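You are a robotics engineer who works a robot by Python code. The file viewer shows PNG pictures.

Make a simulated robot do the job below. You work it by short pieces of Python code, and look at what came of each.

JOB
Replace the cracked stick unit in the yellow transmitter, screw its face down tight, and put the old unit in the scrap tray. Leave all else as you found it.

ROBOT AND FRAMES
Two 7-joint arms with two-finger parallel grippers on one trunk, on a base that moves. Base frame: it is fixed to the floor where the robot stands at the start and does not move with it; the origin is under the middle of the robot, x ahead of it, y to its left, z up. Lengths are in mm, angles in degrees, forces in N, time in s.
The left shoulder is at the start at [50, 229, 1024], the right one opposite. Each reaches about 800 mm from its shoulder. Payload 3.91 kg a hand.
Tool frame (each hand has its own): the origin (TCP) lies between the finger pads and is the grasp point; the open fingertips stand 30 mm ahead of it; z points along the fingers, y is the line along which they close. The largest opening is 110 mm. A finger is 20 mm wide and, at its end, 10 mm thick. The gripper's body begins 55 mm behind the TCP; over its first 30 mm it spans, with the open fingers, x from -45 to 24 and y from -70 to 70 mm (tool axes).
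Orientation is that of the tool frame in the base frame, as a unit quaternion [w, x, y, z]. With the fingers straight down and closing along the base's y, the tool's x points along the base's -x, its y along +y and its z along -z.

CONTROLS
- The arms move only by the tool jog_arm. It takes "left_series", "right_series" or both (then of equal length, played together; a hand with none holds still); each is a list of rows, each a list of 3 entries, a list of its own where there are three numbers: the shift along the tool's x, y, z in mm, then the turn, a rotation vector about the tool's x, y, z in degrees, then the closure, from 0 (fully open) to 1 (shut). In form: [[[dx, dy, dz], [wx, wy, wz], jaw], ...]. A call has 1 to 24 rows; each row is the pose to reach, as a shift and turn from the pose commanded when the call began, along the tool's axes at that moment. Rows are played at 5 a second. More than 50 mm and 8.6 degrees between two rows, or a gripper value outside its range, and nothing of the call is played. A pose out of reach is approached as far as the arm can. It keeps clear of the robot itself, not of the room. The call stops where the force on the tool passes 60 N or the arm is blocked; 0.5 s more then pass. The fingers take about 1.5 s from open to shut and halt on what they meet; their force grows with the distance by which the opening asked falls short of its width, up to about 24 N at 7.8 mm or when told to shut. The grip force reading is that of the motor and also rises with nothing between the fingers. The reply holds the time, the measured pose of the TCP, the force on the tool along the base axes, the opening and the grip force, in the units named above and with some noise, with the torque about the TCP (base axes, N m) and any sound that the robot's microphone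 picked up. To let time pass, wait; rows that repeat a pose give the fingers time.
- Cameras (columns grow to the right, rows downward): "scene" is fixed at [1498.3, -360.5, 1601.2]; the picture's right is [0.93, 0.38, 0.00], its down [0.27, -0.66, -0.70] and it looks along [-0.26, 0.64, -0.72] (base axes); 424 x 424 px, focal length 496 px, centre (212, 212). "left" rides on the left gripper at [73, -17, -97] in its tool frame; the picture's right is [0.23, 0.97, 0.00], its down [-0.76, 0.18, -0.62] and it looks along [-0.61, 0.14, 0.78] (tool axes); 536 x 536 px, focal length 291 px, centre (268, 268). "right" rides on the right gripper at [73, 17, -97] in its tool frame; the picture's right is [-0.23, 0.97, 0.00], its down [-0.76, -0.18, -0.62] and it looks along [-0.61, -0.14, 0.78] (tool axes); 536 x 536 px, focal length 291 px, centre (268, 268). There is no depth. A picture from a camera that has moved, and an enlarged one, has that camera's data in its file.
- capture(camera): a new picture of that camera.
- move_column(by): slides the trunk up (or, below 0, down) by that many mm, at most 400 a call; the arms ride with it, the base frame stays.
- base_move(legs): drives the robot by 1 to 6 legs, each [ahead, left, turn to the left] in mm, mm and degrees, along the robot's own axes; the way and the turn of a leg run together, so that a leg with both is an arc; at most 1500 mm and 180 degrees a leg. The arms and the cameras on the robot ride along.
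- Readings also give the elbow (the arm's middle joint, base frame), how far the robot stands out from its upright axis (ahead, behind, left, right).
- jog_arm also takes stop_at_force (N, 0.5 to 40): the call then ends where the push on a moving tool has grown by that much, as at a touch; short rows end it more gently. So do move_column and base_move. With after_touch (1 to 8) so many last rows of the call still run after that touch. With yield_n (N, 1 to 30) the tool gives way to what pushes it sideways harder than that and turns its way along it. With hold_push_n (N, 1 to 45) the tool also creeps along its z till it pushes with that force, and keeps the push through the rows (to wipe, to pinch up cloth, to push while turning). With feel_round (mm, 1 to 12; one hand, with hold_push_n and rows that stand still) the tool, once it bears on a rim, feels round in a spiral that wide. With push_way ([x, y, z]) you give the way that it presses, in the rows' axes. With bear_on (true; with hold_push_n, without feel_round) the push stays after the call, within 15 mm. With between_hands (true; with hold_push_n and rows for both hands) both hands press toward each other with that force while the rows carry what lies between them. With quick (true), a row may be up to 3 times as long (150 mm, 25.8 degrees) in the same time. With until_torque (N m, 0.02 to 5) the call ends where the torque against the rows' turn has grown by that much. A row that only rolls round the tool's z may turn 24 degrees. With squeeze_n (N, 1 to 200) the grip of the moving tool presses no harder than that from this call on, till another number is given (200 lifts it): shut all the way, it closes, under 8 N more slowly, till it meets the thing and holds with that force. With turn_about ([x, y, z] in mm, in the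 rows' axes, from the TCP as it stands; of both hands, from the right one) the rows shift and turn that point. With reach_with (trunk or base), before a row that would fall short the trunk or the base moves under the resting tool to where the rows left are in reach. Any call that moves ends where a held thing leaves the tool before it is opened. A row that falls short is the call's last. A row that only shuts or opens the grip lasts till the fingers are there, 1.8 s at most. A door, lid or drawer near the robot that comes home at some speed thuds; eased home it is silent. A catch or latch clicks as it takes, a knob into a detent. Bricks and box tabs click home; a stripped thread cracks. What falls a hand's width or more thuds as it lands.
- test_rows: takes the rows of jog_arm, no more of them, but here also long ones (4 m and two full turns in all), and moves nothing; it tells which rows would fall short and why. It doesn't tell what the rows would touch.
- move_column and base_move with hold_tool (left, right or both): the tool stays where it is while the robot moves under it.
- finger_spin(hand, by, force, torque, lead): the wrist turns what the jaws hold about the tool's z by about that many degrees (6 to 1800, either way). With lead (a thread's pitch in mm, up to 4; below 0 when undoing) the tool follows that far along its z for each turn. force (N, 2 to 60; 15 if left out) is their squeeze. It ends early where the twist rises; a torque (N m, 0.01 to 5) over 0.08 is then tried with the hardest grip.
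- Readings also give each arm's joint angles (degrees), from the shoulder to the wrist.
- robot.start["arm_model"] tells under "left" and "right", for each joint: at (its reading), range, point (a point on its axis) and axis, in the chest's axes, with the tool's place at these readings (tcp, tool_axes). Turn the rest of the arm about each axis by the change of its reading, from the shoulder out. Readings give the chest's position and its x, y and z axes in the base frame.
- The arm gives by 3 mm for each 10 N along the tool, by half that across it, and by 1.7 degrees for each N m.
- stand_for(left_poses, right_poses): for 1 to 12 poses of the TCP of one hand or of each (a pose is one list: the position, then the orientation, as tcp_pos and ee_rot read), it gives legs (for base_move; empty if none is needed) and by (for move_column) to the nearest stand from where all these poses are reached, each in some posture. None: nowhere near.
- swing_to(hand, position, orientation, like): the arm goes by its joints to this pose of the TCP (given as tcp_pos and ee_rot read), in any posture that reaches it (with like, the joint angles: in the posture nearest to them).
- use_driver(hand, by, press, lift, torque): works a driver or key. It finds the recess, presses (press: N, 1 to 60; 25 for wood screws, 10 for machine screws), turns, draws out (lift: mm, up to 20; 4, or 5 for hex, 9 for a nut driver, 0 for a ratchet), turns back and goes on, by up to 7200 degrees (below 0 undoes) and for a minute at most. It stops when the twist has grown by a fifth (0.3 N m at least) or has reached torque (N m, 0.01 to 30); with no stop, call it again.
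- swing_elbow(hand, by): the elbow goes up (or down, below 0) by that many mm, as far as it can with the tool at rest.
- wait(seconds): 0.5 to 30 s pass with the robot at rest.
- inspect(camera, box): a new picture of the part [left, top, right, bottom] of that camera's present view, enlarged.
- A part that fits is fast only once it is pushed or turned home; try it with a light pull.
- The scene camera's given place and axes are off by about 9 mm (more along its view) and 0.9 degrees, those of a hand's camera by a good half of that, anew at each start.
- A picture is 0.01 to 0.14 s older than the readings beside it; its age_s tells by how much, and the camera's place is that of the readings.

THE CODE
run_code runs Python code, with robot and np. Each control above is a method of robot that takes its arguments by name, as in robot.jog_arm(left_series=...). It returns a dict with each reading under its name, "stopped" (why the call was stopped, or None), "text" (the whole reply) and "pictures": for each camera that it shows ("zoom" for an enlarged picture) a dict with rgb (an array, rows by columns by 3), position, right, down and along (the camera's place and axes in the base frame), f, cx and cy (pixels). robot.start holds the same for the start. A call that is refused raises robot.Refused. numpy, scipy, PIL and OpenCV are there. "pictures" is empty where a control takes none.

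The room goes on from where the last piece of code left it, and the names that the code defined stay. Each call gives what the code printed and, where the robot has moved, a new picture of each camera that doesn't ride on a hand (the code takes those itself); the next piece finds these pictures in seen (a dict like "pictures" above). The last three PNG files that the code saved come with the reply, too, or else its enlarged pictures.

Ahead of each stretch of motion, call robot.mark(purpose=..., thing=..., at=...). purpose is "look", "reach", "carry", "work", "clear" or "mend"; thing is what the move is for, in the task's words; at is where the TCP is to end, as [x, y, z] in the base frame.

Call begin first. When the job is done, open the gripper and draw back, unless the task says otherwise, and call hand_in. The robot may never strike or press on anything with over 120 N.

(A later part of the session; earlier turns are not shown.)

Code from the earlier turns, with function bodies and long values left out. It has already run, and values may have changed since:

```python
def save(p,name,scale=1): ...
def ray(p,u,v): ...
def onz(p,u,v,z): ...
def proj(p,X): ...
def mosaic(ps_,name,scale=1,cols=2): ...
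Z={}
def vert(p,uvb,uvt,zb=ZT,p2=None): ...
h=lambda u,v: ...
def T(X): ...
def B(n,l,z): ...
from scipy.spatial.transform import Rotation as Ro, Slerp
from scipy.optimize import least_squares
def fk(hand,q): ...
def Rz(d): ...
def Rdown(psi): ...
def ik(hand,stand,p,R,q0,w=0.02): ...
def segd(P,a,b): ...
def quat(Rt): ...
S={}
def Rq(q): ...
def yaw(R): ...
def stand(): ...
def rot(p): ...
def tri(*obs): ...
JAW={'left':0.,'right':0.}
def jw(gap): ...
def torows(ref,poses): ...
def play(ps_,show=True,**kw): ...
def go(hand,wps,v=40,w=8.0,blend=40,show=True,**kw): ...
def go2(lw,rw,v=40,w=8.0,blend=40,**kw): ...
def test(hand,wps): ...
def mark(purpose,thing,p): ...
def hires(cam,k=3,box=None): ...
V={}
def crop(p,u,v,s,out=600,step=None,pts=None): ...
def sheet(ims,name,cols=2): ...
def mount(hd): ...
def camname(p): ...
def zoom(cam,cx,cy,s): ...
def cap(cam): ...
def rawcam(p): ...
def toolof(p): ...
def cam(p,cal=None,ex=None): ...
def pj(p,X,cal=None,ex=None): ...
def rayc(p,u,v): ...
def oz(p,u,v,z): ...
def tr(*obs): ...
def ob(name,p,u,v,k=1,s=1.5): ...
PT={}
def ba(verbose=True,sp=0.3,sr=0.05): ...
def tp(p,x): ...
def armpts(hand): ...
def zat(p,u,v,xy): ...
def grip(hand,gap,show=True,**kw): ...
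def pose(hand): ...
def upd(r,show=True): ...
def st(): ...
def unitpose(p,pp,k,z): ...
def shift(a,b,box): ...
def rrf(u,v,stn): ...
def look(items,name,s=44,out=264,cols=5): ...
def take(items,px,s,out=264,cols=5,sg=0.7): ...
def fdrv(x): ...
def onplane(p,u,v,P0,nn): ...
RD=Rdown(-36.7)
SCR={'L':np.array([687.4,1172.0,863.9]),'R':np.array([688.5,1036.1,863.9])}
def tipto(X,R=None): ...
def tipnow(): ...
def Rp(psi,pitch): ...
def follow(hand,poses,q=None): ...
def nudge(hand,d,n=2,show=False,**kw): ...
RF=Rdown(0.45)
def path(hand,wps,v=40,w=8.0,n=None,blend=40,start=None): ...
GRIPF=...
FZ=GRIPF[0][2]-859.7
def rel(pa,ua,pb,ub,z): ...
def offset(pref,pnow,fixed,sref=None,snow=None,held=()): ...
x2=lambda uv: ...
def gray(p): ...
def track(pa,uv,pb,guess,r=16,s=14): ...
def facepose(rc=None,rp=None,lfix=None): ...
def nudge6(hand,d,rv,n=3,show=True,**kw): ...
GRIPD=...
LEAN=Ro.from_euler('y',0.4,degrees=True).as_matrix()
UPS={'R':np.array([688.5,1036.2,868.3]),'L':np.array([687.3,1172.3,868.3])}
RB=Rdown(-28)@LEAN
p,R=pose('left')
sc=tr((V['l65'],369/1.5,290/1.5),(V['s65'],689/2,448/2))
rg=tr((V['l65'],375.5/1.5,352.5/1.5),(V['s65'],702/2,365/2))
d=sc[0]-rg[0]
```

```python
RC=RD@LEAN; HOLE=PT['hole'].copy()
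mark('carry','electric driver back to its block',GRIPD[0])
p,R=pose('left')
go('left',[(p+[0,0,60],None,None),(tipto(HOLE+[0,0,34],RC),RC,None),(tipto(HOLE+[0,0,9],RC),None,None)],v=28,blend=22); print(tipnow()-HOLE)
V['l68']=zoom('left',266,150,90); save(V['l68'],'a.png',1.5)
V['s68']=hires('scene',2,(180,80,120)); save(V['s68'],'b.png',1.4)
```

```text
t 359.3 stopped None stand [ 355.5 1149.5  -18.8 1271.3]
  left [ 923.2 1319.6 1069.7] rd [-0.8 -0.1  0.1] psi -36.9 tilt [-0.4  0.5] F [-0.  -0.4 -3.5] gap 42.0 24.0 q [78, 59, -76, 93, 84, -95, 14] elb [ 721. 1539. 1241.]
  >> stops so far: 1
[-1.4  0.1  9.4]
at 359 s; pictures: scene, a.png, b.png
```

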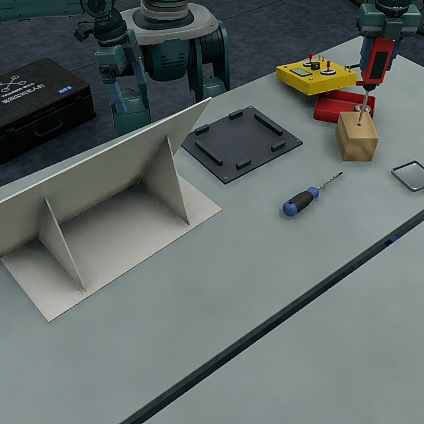

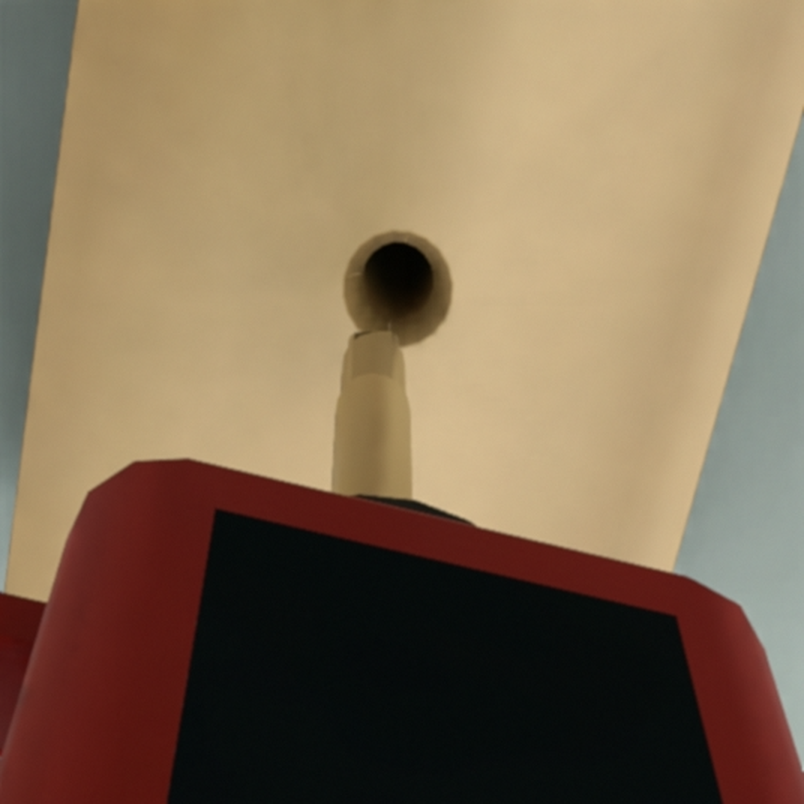

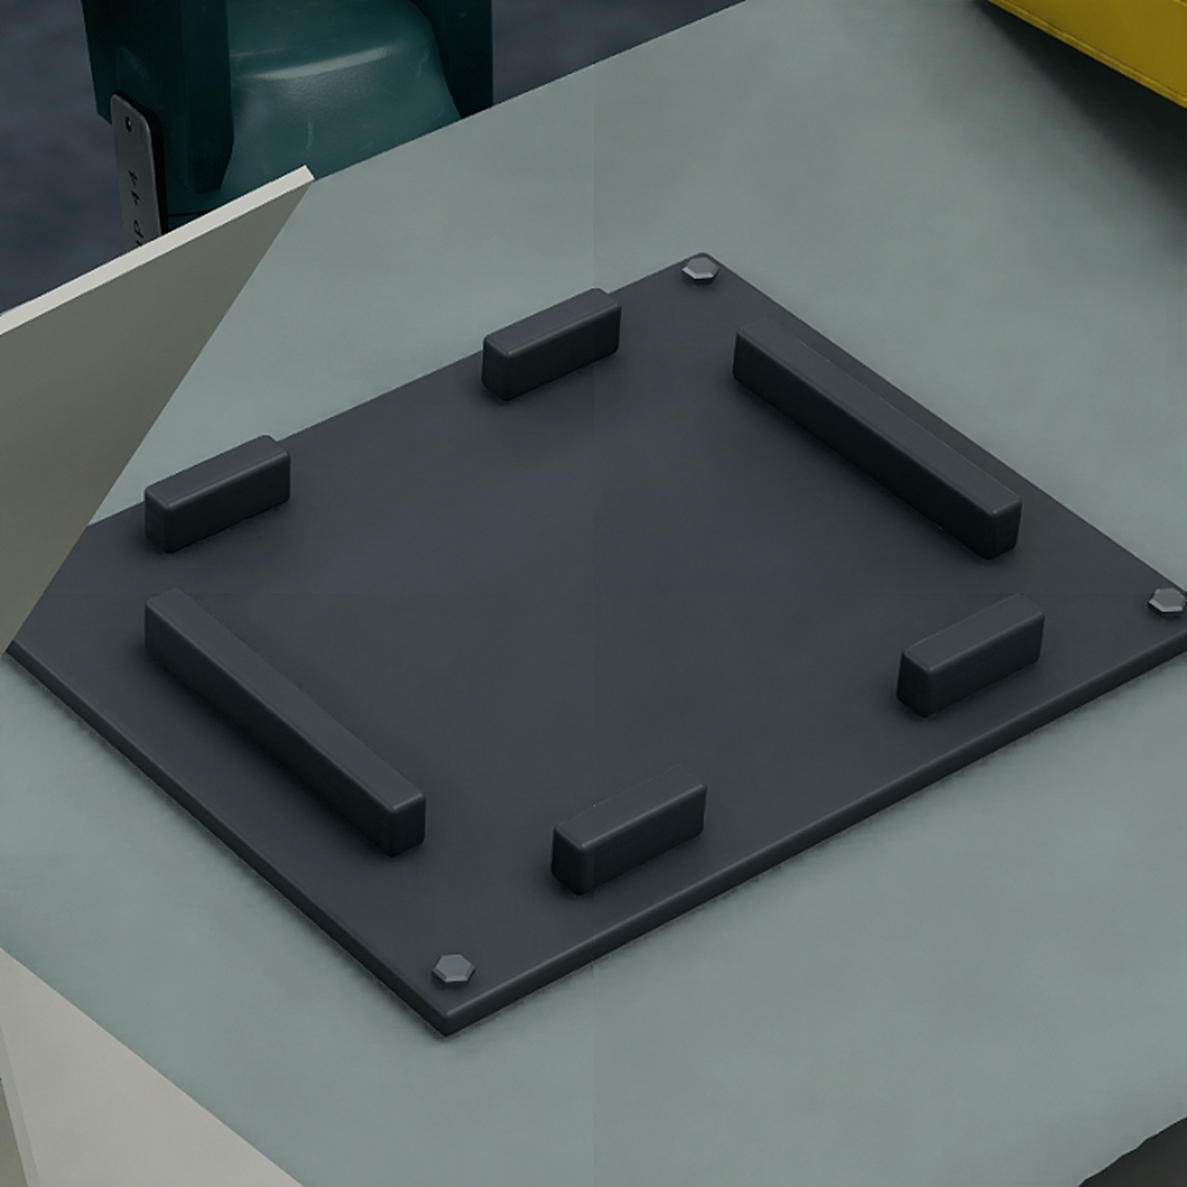

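```python
print(S['text'])
V['s69']=hires('scene',2,(268,35,124)); save(V['s69'],'a.png',1.45)
V['l69']=hires('left',2,(0,0,536)); save(V['l69'],'b.png',1.1)
save(cap('right'),'c.png',1.3)
```

```text
time_s: 359.3
left_tcp_pos: [1464.5, 668.8, 1069.8]
left_ee_rot: [-0.005, 0.555, 0.832, 0.002]
left_force: [-0.2, -0.3, -3.5]
left_ft_torque: [0.01, -0.03, 0.0]
left_finger_gap: 42.0
left_gripper_force: 24.0
left_joint angles: [77.8, 59.3, -75.5, 93.0, 84.1, -94.8, 14.4]
left_elbow: [1402.6, 959.7, 1240.8]
right_tcp_pos: [976.8, 452.4, 998.6]
right_ee_rot: [0.104, -0.066, 0.992, 0.008]
right_force: [0.1, -0.9, -0.1]
right_ft_torque: [0.0, -0.02, -0.02]
right_finger_gap: 110.0
right_gripper_force: 0.1
right_joint angles: [53.4, 58.0, -70.5, 134.9, -115.0, 82.6, -164.0]
right_elbow: [655.7, 345.0, 1167.8]
left joints allow a turn about the tool's z of: [180.0, -160.0]
trunk travel left (down, up): [-492.0, 11.0]
robot x, y, heading: [888.3, 804.7, -49.3]
stands out: [532.0, 295.0, 552.0, 546.0]
chest position: [889.7, 810.0, 1271.3]
chest axes: [[0.6537, -0.7568, -0.0002], [0.7568, 0.6537, -0.0002], [0.0003, -0.0001, 1.0]]
stops so far: 1
at 359 s; pictures: a.png, b.png, c.png
```

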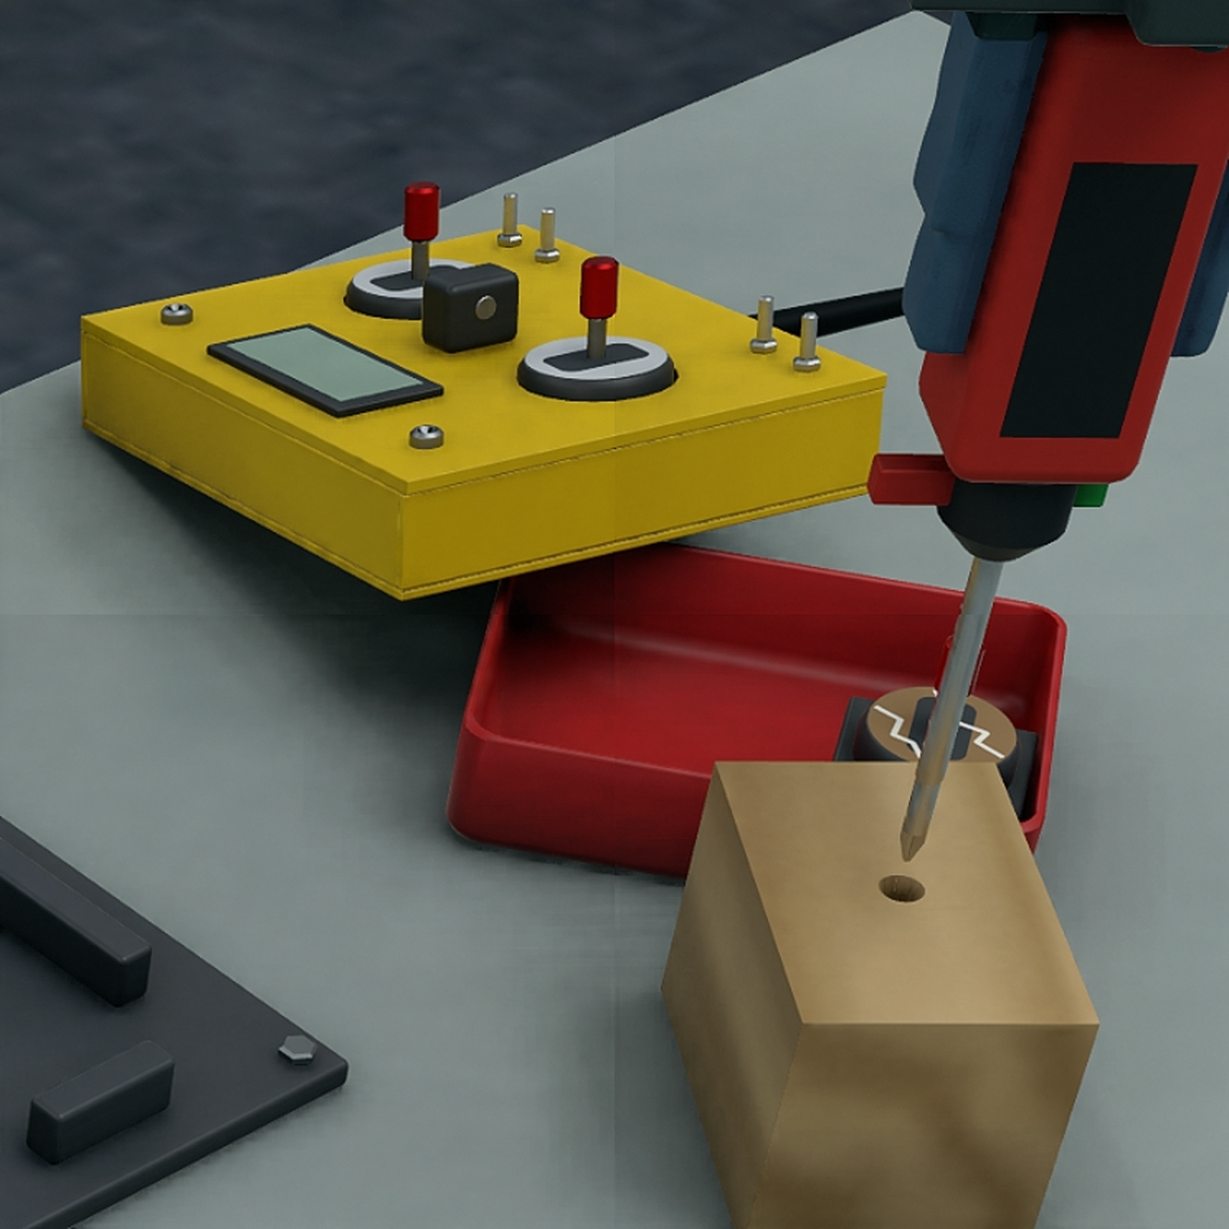

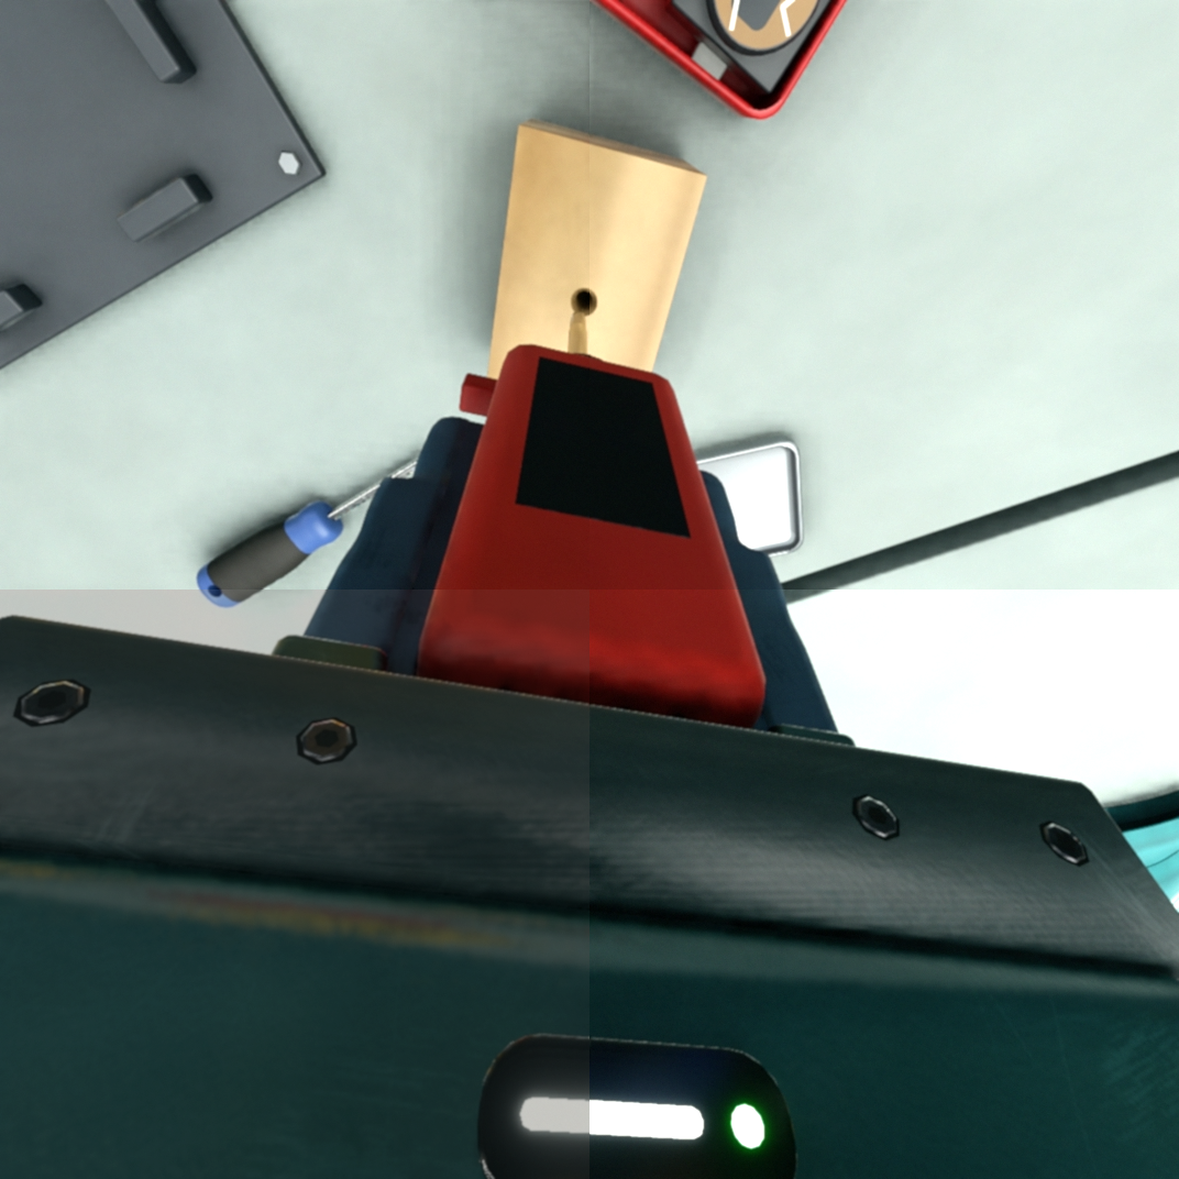

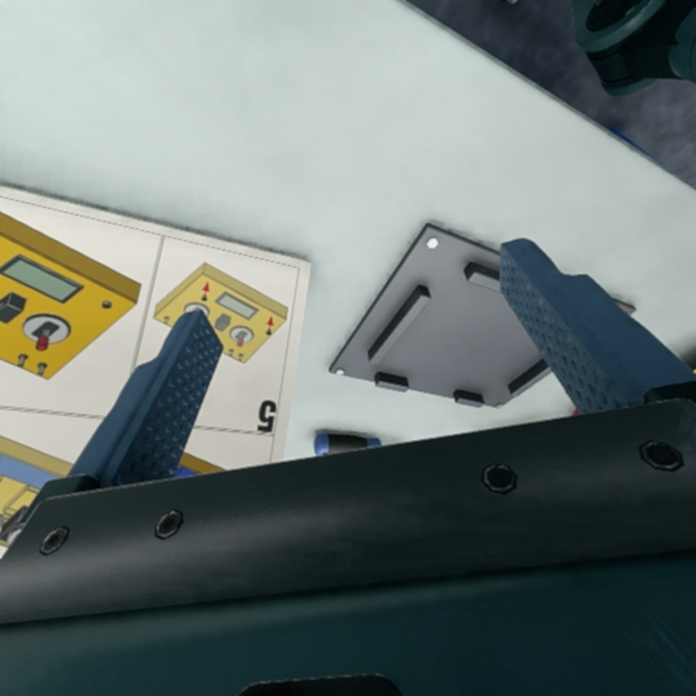

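```python
t,R=pose('left'); r2=R.T@(oz(V['l68'],373.5/1.5,362/1.5,t[2]-163.8)-t); print(r2, R.T@(tr((V['s69'],913/1.45,835/1.45),(V['l68'],373.5/1.5,362/1.5))[0]-t))
TIP=np.array([r2[0]-0.1,r2[1],172.]); hc=oz(V['l68'],398/1.5,289/1.5,888.3); d=hc-tipnow(); print(hc,d)
nudge('left',[d[0]*0.9,d[1]*0.9,-8],3); 
V['l70']=zoom('left',266,150,90); print(tipnow()-hc)
d=hc-tipnow(); p,R=pose('left')
go('left',[(p+[d[0]*.5,d[1]*.5,-8],None,None),(np.r_[p[:2]+d[:2]*.5,994],None,None)],v=8,blend=2,stop_at_force=4)
print(tipnow()-hc); save(zoom('scene',358,115,70),'a.png',1.5)
```

```text
[ -1.8  -0.  163.8] [ -1.9  -0.2 164.7]
[ 922.2 1323.2  888.3] [-1.1  3.2 -9.4]
[ 3.4 -1.   1.8]
t 363.4 stopped None stand [ 355.3 1149.2  -18.8 1271.4]
  left [ 920.4 1323.5  995.1] rd [ 0.8 -1.2  0.6] psi -36.9 tilt [-0.2  0.2] F [ 1.1 -0.3 -0.1] gap 42.0 24.2 q [70, 59, -78, 92, 80, -85, 14] elb [ 718. 1539. 1215.]
  >> stops so far: 1
[ -1.1  -0.1 -65.2]
at 363 s; pictures: scene, a.png
```

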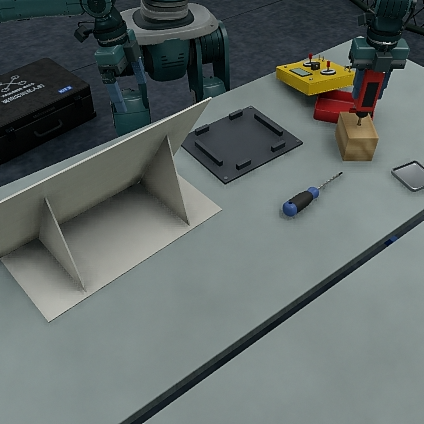

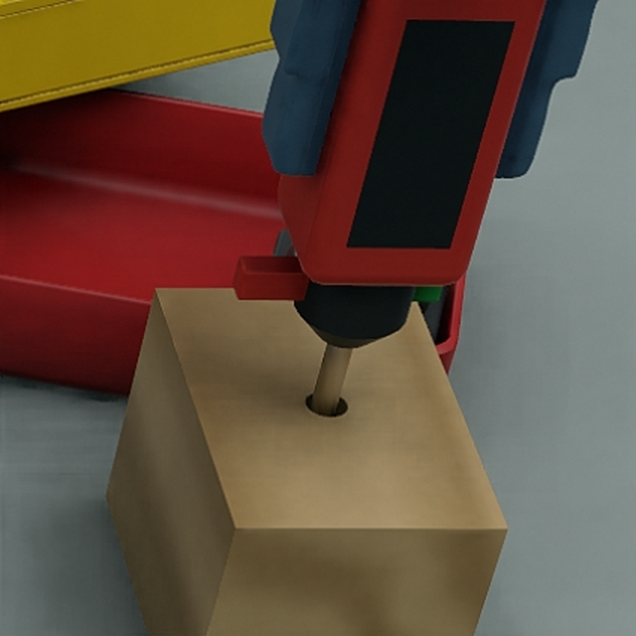

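```python
TX={'scrL':(686.9,1172.1,863.5),'scrR':(688.1,1036.0,863.6),'redL':(754.0,1151.1,891.4),'redR':(755.1,1058.6,891.7),'NL':(666.7,1193.6,859.7),'NR':(668.1,1013.8,859.7),'FR':(818.2,1015.0,859.7),'FL':(816.6,1195.1,859.7),'bNR':(668.1,1014.2,827.5),'bNL':(666.7,1194.1,827.5),'bFL':(816.6,1195.6,827.5),'bFR':(818.2,1015.4,827.5)}
TX={k:np.array(v) for k,v in TX.items()}; LUG0=np.array([742.5,1104.4,859.7])
def txpose(obs,x0):
    def f(x):
        R=Ro.from_rotvec(np.radians(x[3:])).as_matrix()
        return np.ravel([pj(p,x[:3]+R@(TX[k]-LUG0))-np.array(uv)/sc_ for p,sc_,k,uv in obs])
    s=least_squares(f,x0); R=Ro.from_rotvec(np.radians(s.x[3:])).as_matrix()
    print(s.x,'rms',s.fun.std().round(2),'normal',np.round(R[:,2],3).tolist(),'yaw',np.degrees(np.arctan2(R[1,0],R[0,0])).round(1)); return s.x,R
so=[(V['s69'],1.45,k,uv) for k,uv in [('scrL',(177,308)),('scrR',(426,430)),('redL',(422,187)),('redR',(600,261)),('NL',(80,317)),('NR',(408,482)),('FR',(887,377)),('FL',(523,224)),('bNR',(402,602)),('bNL',(82,426))]]
xt,Rtx=txpose(so,[620,1350,870,0,-10,70])
print({k:(xt[:3]+Rtx@(TX[k]-LUG0)).round(0) for k in('bNR','bNL','bFL','bFR')})
print('tray now',[oz(V['s69'],u/1.45,v/1.45,853) for u,v in [(460,738),(1072,606)]],oz(V['l69'],765/1.1,128/1.1,853),'was',[oz(Z['tray'],(u-636)/1.5,v/1.5,853) for u,v in [(685,212),(1100,153),(1240,335),(803,403)]])
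hole=oz(V['s32p'],341/2.4,627/2.4,843.05); print('peg tip',zat(V['s32p'],340/2.4,606/2.4,hole))
cb=oz(V['s32p'],486/2.4,598/2.4,843.05); print('can top',zat(V['s32p'],487/2.4,535/2.4,cb),cb)
sheet([crop(V['s32p'],142,258,40,480),crop(V['s32p'],203,236,40,480)],'a.png')
```

```text
[ 664.7 1440.   871.4  -12.4   -9.6   74.4] rms 0.87 normal [-0.243, 0.064, 0.968] yaw 74.8
{'bNR': array([ 737., 1343.,  863.]), 'bNL': array([ 569., 1388.,  818.]), 'bFL': array([ 607., 1533.,  817.]), 'bFR': array([ 776., 1488.,  863.])}
tray now [array([ 782.5, 1321.8,  853. ]), array([ 836.1, 1501.6,  853. ])] [ 899.6 1412.7  853. ] was [array([ 660.3, 1305.4,  853. ]), array([ 714.6, 1441.4,  853. ]), array([ 814.3, 1399.9,  853. ]), array([ 760.3, 1262.9,  853. ])]
peg tip [ 790.  1075.   846.5]
can top [ 796.4 1094.1  853.5] [ 796.8 1094.6  843. ]
at 363 s; pictures: a.png
```

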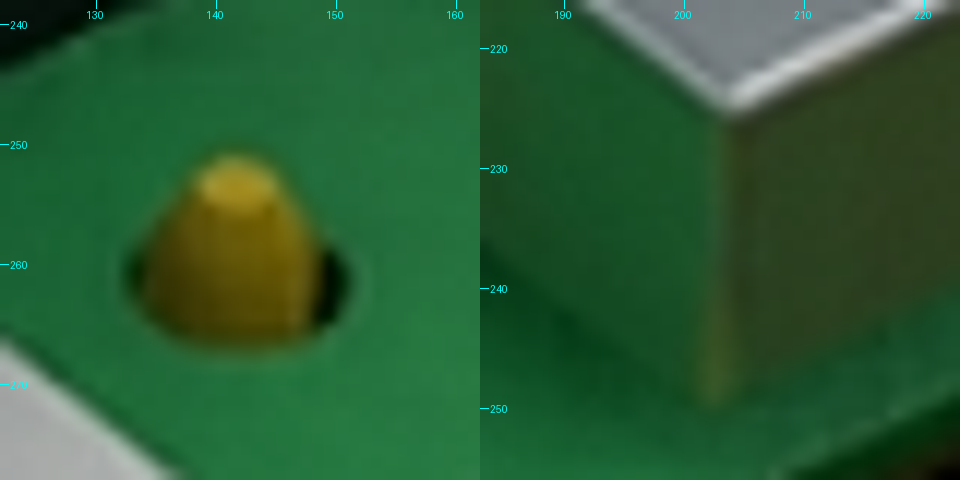

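```python
mark('clear','electric driver',pose('left')[0]+[0,0,105])
grip('left',56,False)
RG=Rtx@RF; nrm=Rtx[:,2]; gp=xt[:3]+nrm*33.5
p,R=pose('left')
w=[(p+[0,0,108],None,None),((815,1385,1080),Rdown(10),50),(gp+nrm*50+[25,0,8],Slerp([0,1],Ro.from_matrix([Rdown(10),RG]))(0.9).as_matrix(),30),(gp+nrm*42,RG,26)]
pp_=path('left',w,v=30,blend=22); print(len(pp_),follow('left',pp_)); test('left',w+[(gp,None,None)])
print(np.array([Rtx.T@(a-xt[:3]) for a,b,c in pp_[-9:]]))
```

```text
20 (array([  47. ,  111.6, -103.2,  144. ,   33.4,  -39.4,  151.9]), np.float64(8.011606375790748), array([[ 455.7, 1288.9, 1271.3],
       [ 476.4, 1349.9, 1271.3],
       [ 480.6, 1439.9, 1294.6],
       [ 502.2, 1653.2, 1333.5],
       [ 542.4, 1602.2, 1259.9],
       [ 606.3, 1463.8, 1124.4],
       [ 619. , 1459.3, 1071. ]]))
left hand would fall short: row 17 (row 17: joint 4 at its end (1 is at the shoulder); short by 21.0 mm and 5.0 degrees; another posture of the arm reaches the last pose; with reach_with the robot looks for a place from which the rows are in reach)
[[  -8.1 -159.2  141.6]
 [  -5.5 -135.1  131.5]
 [  -2.8 -111.1  121.3]
 [  -0.2  -87.   111.2]
 [   2.4  -63.   101. ]
 [   4.9  -39.1   91. ]
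 [   3.5  -13.6   80.7]
 [   0.8   -3.    76.6]
 [  -0.    -0.    75.5]]
at 364 s; pictures: scene
```

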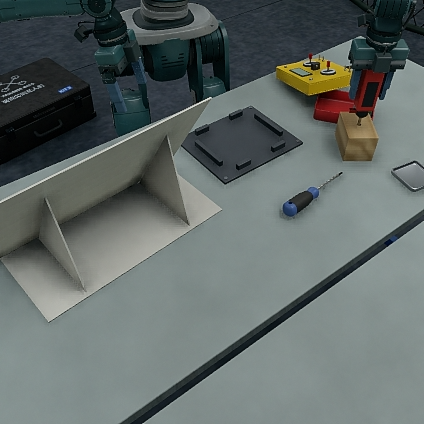

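```python
p,R=pose('left')
go('left',[(p+[0,0,110],None,None)],v=28,show=False)
mark('mend','transmitter, by its lug',gp)
upd(robot.base_move(legs=[[-85,-29,0]]))
w=[(gp+nrm*70+[25,-5,8],Slerp([0,1],Ro.from_matrix([RD,RG]))(0.93).as_matrix(),30),(gp+nrm*48,RG,26)]
pp_=path('left',w,v=30,blend=22); fo=follow('left',pp_); print(len(pp_),fo[:2])
stp=pp_[::-1][::2][::-1]+[(gp,RG,pp_[-1][2])]
tx_=robot.test_rows(left_series=torows(pose('left'),stp))['text']; print(tx_)
if tx_.startswith('every'):
    play({'left':pp_})
    V['l71']=hires('left',3,(0,0,534)); save(V['l71'],'a.png',0.75)
```

```text
t 367.2 stopped None stand [ 264.9 1148.8  -18.6 1272.7]
  left [ 832.5 1321.9 1103.6] rd [-2.3 -0.5 -0.9] psi -36.9 tilt [-0.3  0.3] F [ 0.6 -0.6 -0.3] gap 55.9 0.0 q [81, 60, -74, 94, 86, -99, 14] elb [ 632. 1541. 1250.]
  >> stops so far: 1
17 (array([ 58.4, 103.1, -96.9, 133.8,  54.1, -48.1, 138.4]), np.float64(0.004725022542274781))
every row is in reach
t 371.2 stopped None stand [ 264.  1149.5  -18.6 1274. ]
  left [ 644.5 1446.2  950.1] rd [-1.2 -0.5 -0.4] psi 75.1 tilt [13.8 -3.9] F [-0.4  0.   0.3] gap 24.8 0.1 q [57, 103, -96, 134, 53, -47, 139] elb [ 440. 1654. 1300.]
  >> stops so far: 1
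at 371 s; pictures: scene, a.png
```

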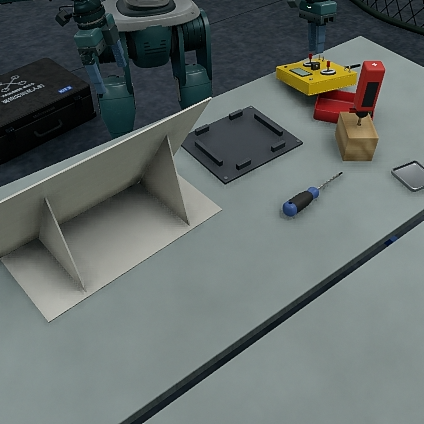

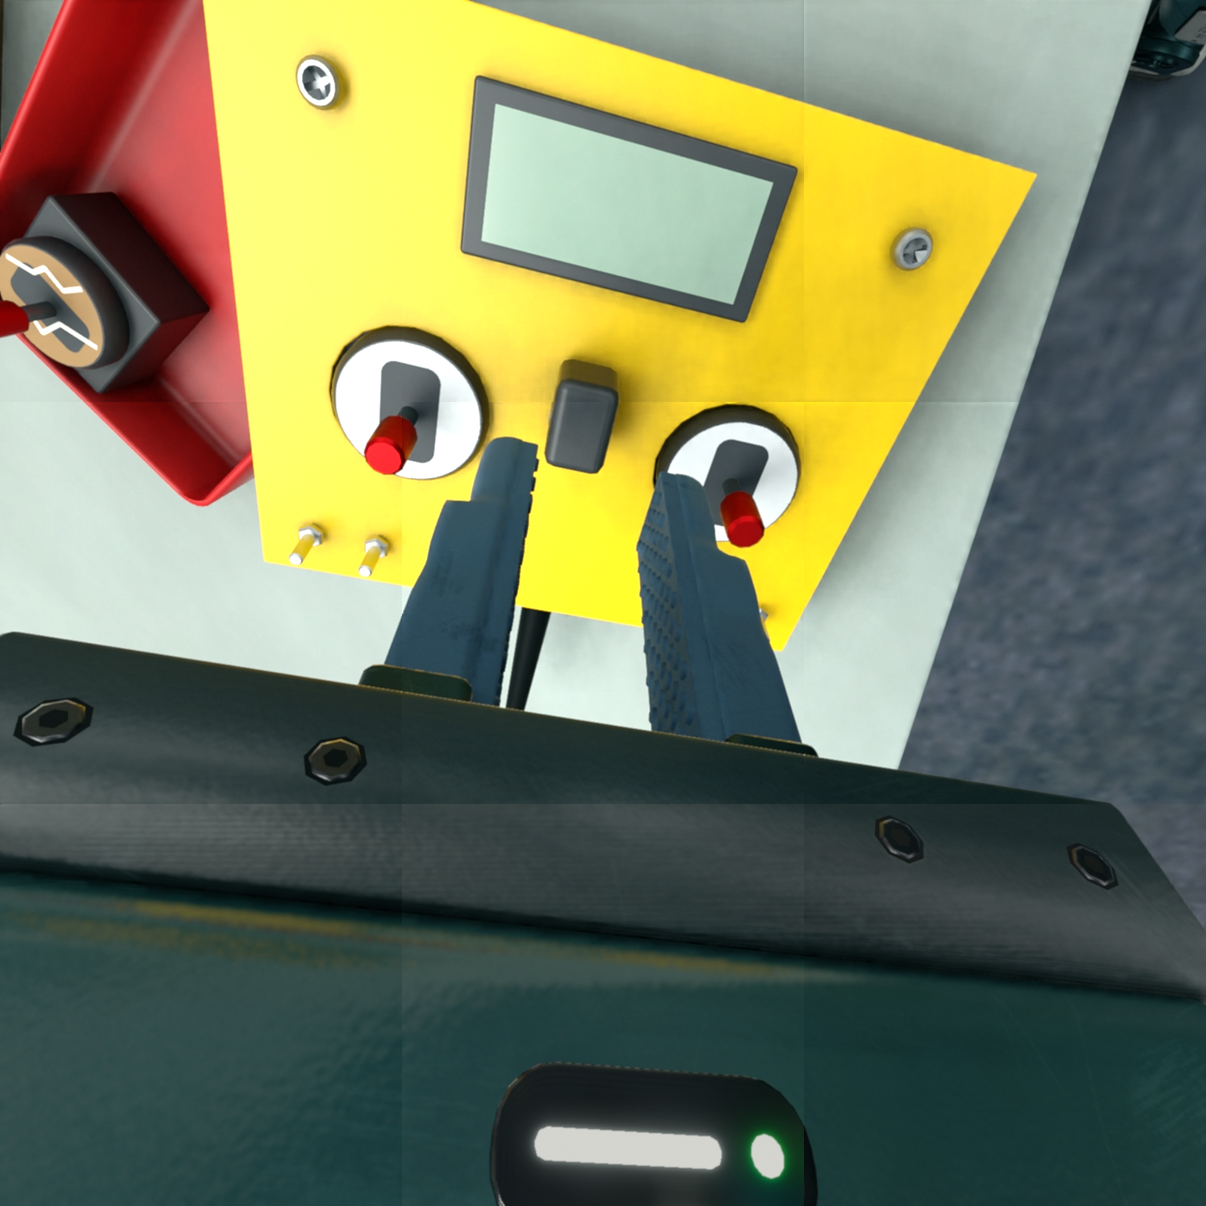

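```python
lo=[(V['l71'],0.75,k,uv) for k,uv in [('scrL',(915,250)),('scrR',(316,82)),('redL',(746,532)),('redR',(383,458)),('NL',(1037,175)),('FR',(265,562)),('FL',(781,650))]]
xt,Rtx=txpose(lo,xt); txpose(lo+so,xt)
V['l71L']=zoom('left',915/.75/3.011,250/.75/3.011,60); V['l71R']=zoom('left',316/.75/3.011,82/.75/3.011,60); mosaic([V['l71R'],V['l71L']],'b.png')
RG=Rtx@RF; nrm=Rtx[:,2]; gp=xt[:3]+nrm*33.0
go('left',[(gp+nrm*24,RG,22),(gp,None,None)],v=9,blend=4,stop_at_force=3)
p,R=pose('left'); print(Rtx.T@(p-xt[:3]))
save(cap('left'),'a.png',1.6)
```

```text
[ 666.1 1438.3  873.9  -12.5   -9.6   74.3] rms 1.23 normal [-0.245, 0.066, 0.967] yaw 74.7
[ 666.3 1438.3  873.3  -12.4   -9.6   74.3] rms 1.38 normal [-0.244, 0.064, 0.968] yaw 74.8
t 373.6 stopped None stand [ 264.1 1149.5  -18.6 1274. ]
  left [ 656.  1440.8  906.7] rd [ 0.1 -0.1 -2.4] psi 75.3 tilt [14.1 -3.6] F [ 0.2  0.4 -0.3] gap 21.9 0.1 q [54, 95, -100, 127, 46, -44, 146] elb [ 477. 1650. 1276.]
  >> stops so far: 1
[-0.2  1.8 34.4]
at 374 s; pictures: scene, b.png, a.png
```

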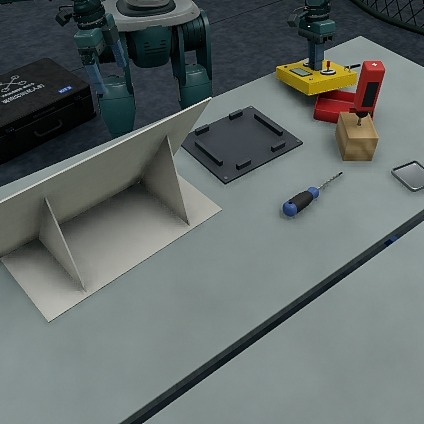

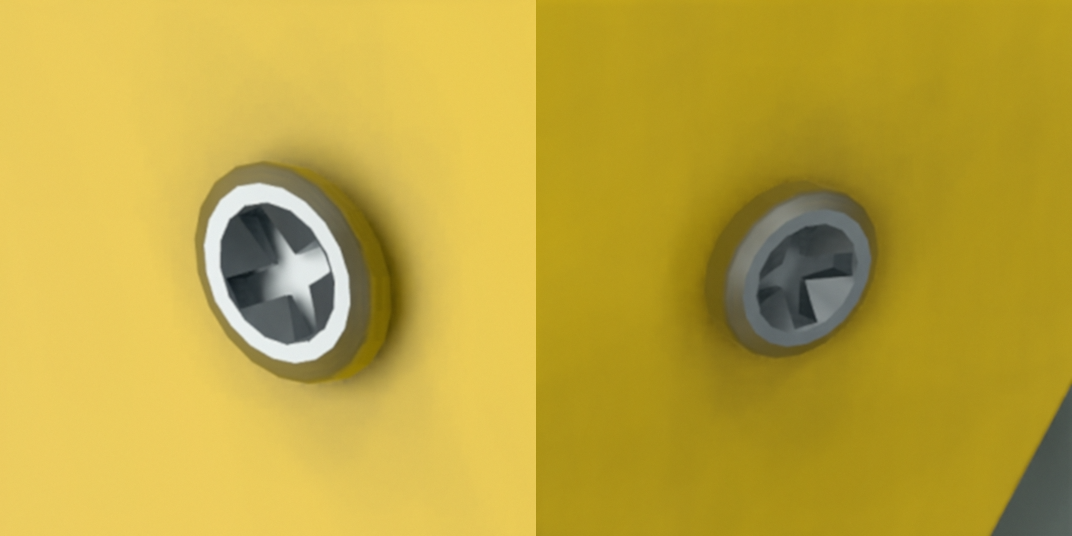

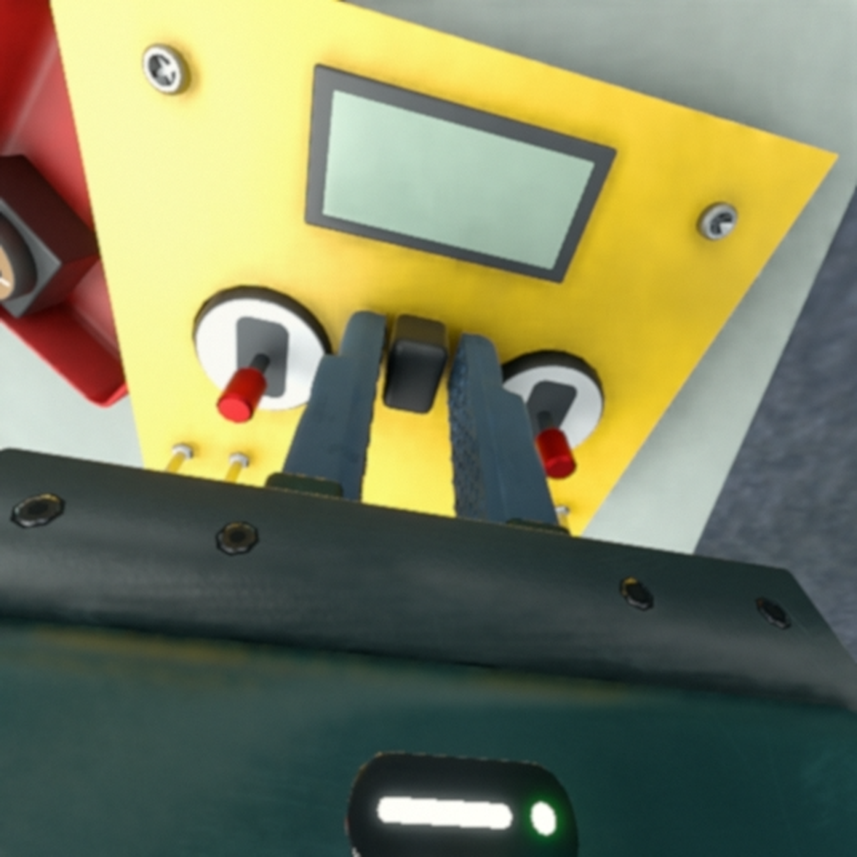

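```python
JAW['left']=1.
upd(robot.jog_arm(left_series=[[[0,-1.4,0.8],[0,0,0],jw(21)],[[0,-1.4,0.8],[0,0,0],1]]))
V['l72']=hires('left',2,(0,0,536))
mark('mend','transmitter back into its jig',GRIPF[0])
nudge('left',[0,0,16],5,True,stop_at_force=14)
V['l73']=hires('left',2,(0,0,536)); print(shift(V['l72'],V['l73'],(380,70,470,150)),shift(V['l72'],V['l73'],(660,290,740,370)),shift(V['l57'],V['l73'],(380,70,470,150)),shift(V['l57'],V['l73'],(660,290,740,370)))
V['s73']=zoom('scene',318,75,96); save(V['s73'],'a.png',2.4)
```

```text
t 374.3 stopped None stand [ 264.  1149.5  -18.6 1274. ]
  left [ 658.8 1439.3  905.3] rd [-0.7 -1.2  0.7] psi 75.3 tilt [14.1 -3.7] F [ 0.1 -0.3 -0.1] gap 15.4 24.2 q [54, 95, -100, 127, 46, -44, 146] elb [ 478. 1648. 1276.]
  >> stops so far: 1
t 375.7 stopped None stand [ 264.4 1149.8  -18.6 1274. ]
  left [ 659.2 1439.8  922. ] rd [-0.1 -0.2 -2.3] psi 75.3 tilt [14.  -3.6] F [ 0.4  0.6 -4.9] gap 15.3 24.2 q [55, 97, -98, 129, 49, -46, 143] elb [ 469. 1650. 1281.]
  >> stops so far: 1
(0, 0, 1.0) (0, 0, 1.0) (-2, 9, 0.97) (-1, 6, 0.95)
at 376 s; pictures: scene, a.png
```

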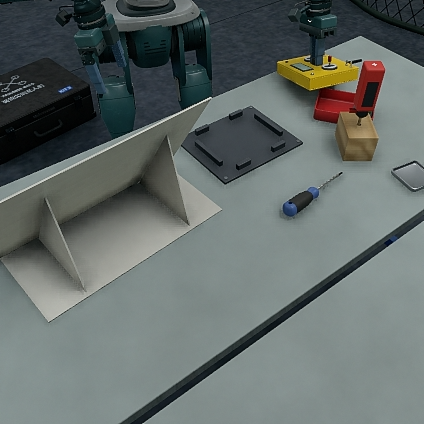

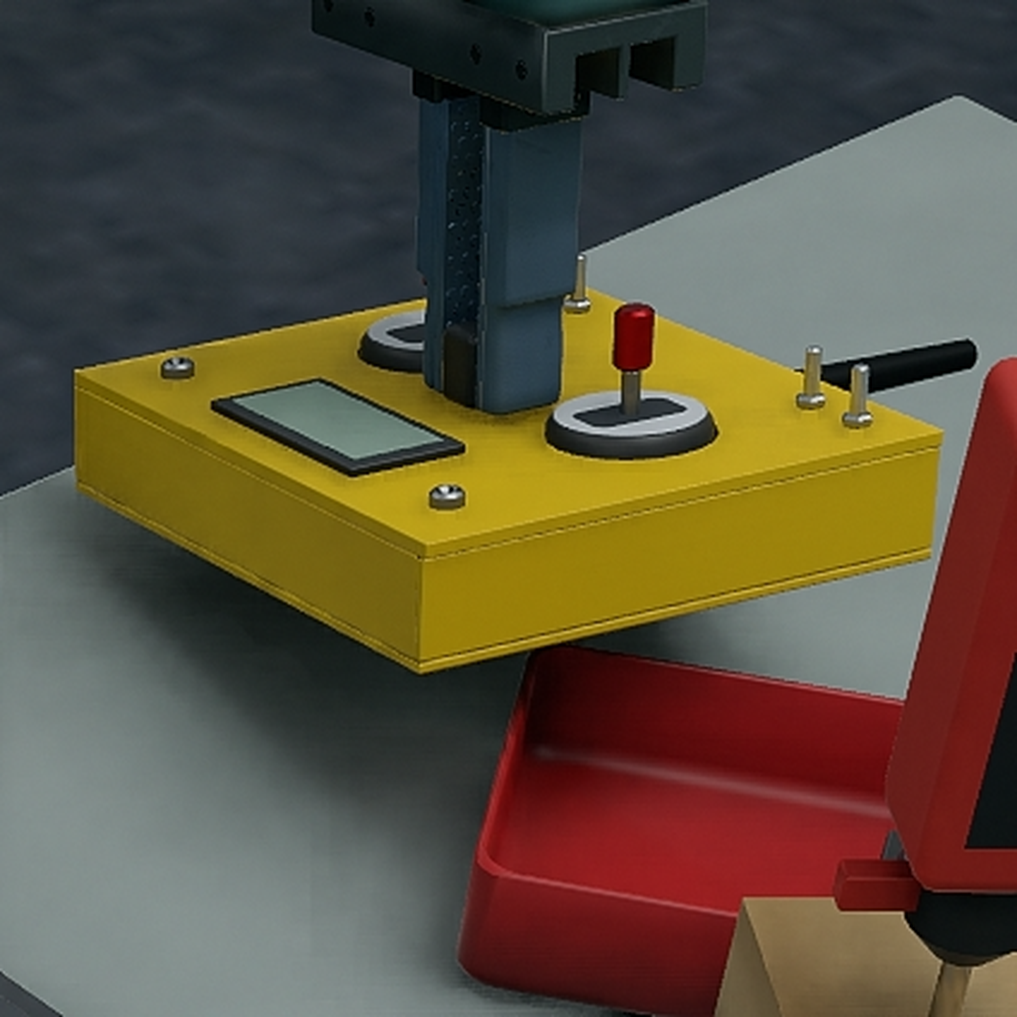

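```python
for k,uv in zip(('d1','d2','d3','d4'),[(424,114),(748,207),(694,337),(411,269)]): TX[k]=oz(V['l27'],*uv,GRIPF[0][2]-FZ+1.6)
obs=[]
for k,uv in zip(('d1','d2','d3','d4'),[(424,114),(748,207),(694,337),(411,269)]):
    o,v=track(V['l27'],uv,V['l73'],(uv[0],uv[1]+6),18,12); obs.append((V['l73'],1,k,o)); print(k,o,v)
xh,Rh=txpose(obs,xt+[0,0,16,0,0,0]); t,R=pose('left'); print('lug base in tool',R.T@(xh[:3]-t),np.degrees(Ro.from_matrix(R.T@Rh@RF).as_rotvec()))
seatT=LUG0+[0,0,33.3]
w=[(t+[2,-6,16],Rdown(68),None),((690,1250,938),Rdown(28),None),((735,1125,938),RF,None),(np.r_[seatT[:2],925],None,None)]
pp_=path('left',w,v=20,w=5,blend=30); print(len(pp_),follow('left',pp_)[:2]); test('left',w)
play({'left':pp_})
V['l74']=hires('left',2,(0,0,536)); print(shift(V['l73'],V['l74'],(380,70,470,150)),shift(V['l73'],V['l74'],(660,290,740,370))); save(V['l74'],'a.png')
V['s74']=hires('scene',2,(180,80,120)); save(V['s74'],'b.png',1.4)
p=cap('right'); print(pj(p,[668,1014,850])); V['r74']=zoom('right',*pj(p,[700,1030,850]),120); save(V['r74'],'c.png',2)
```

```text
d1 [423.1 120.3] 0.9926574230194092
d2 [747.4 213.3] 0.9913095235824585
d3 [693.3 342.5] 0.9800621271133423
d4 [410.4 274.5] 0.9842481017112732
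[ 668.5 1438.5  888.6  -12.3   -9.4   74.4] rms 0.08 normal [-0.241, 0.065, 0.968] yaw 74.8
lug base in tool [-1.1 -0.6 34.7] [-0.2  0.2 -0. ]
23 (array([ 70.2,  28.8, -91.5,  89.2,  72.6, -79. ,  81.4]), np.float64(0.0033870570098759782))
every row is in reach
t 380.7 stopped None stand [ 265.2 1149.7  -18.6 1272. ]
  left [ 741.4 1104.5  925.8] rd [-0.1 -0.9 -0.9] psi 0.4 tilt [ 0.3 -0. ] F [ 0.3  0.1 -6.4] gap 15.3 24.3 q [70, 29, -90, 90, 72, -80, 82] elb [ 676. 1391. 1176.]
  >> stops so far: 1
(0, 0, 0.97) (0, 0, 0.92)
[305.7 271.4]
at 381 s; pictures: scene, a.png, b.png, c.png
```

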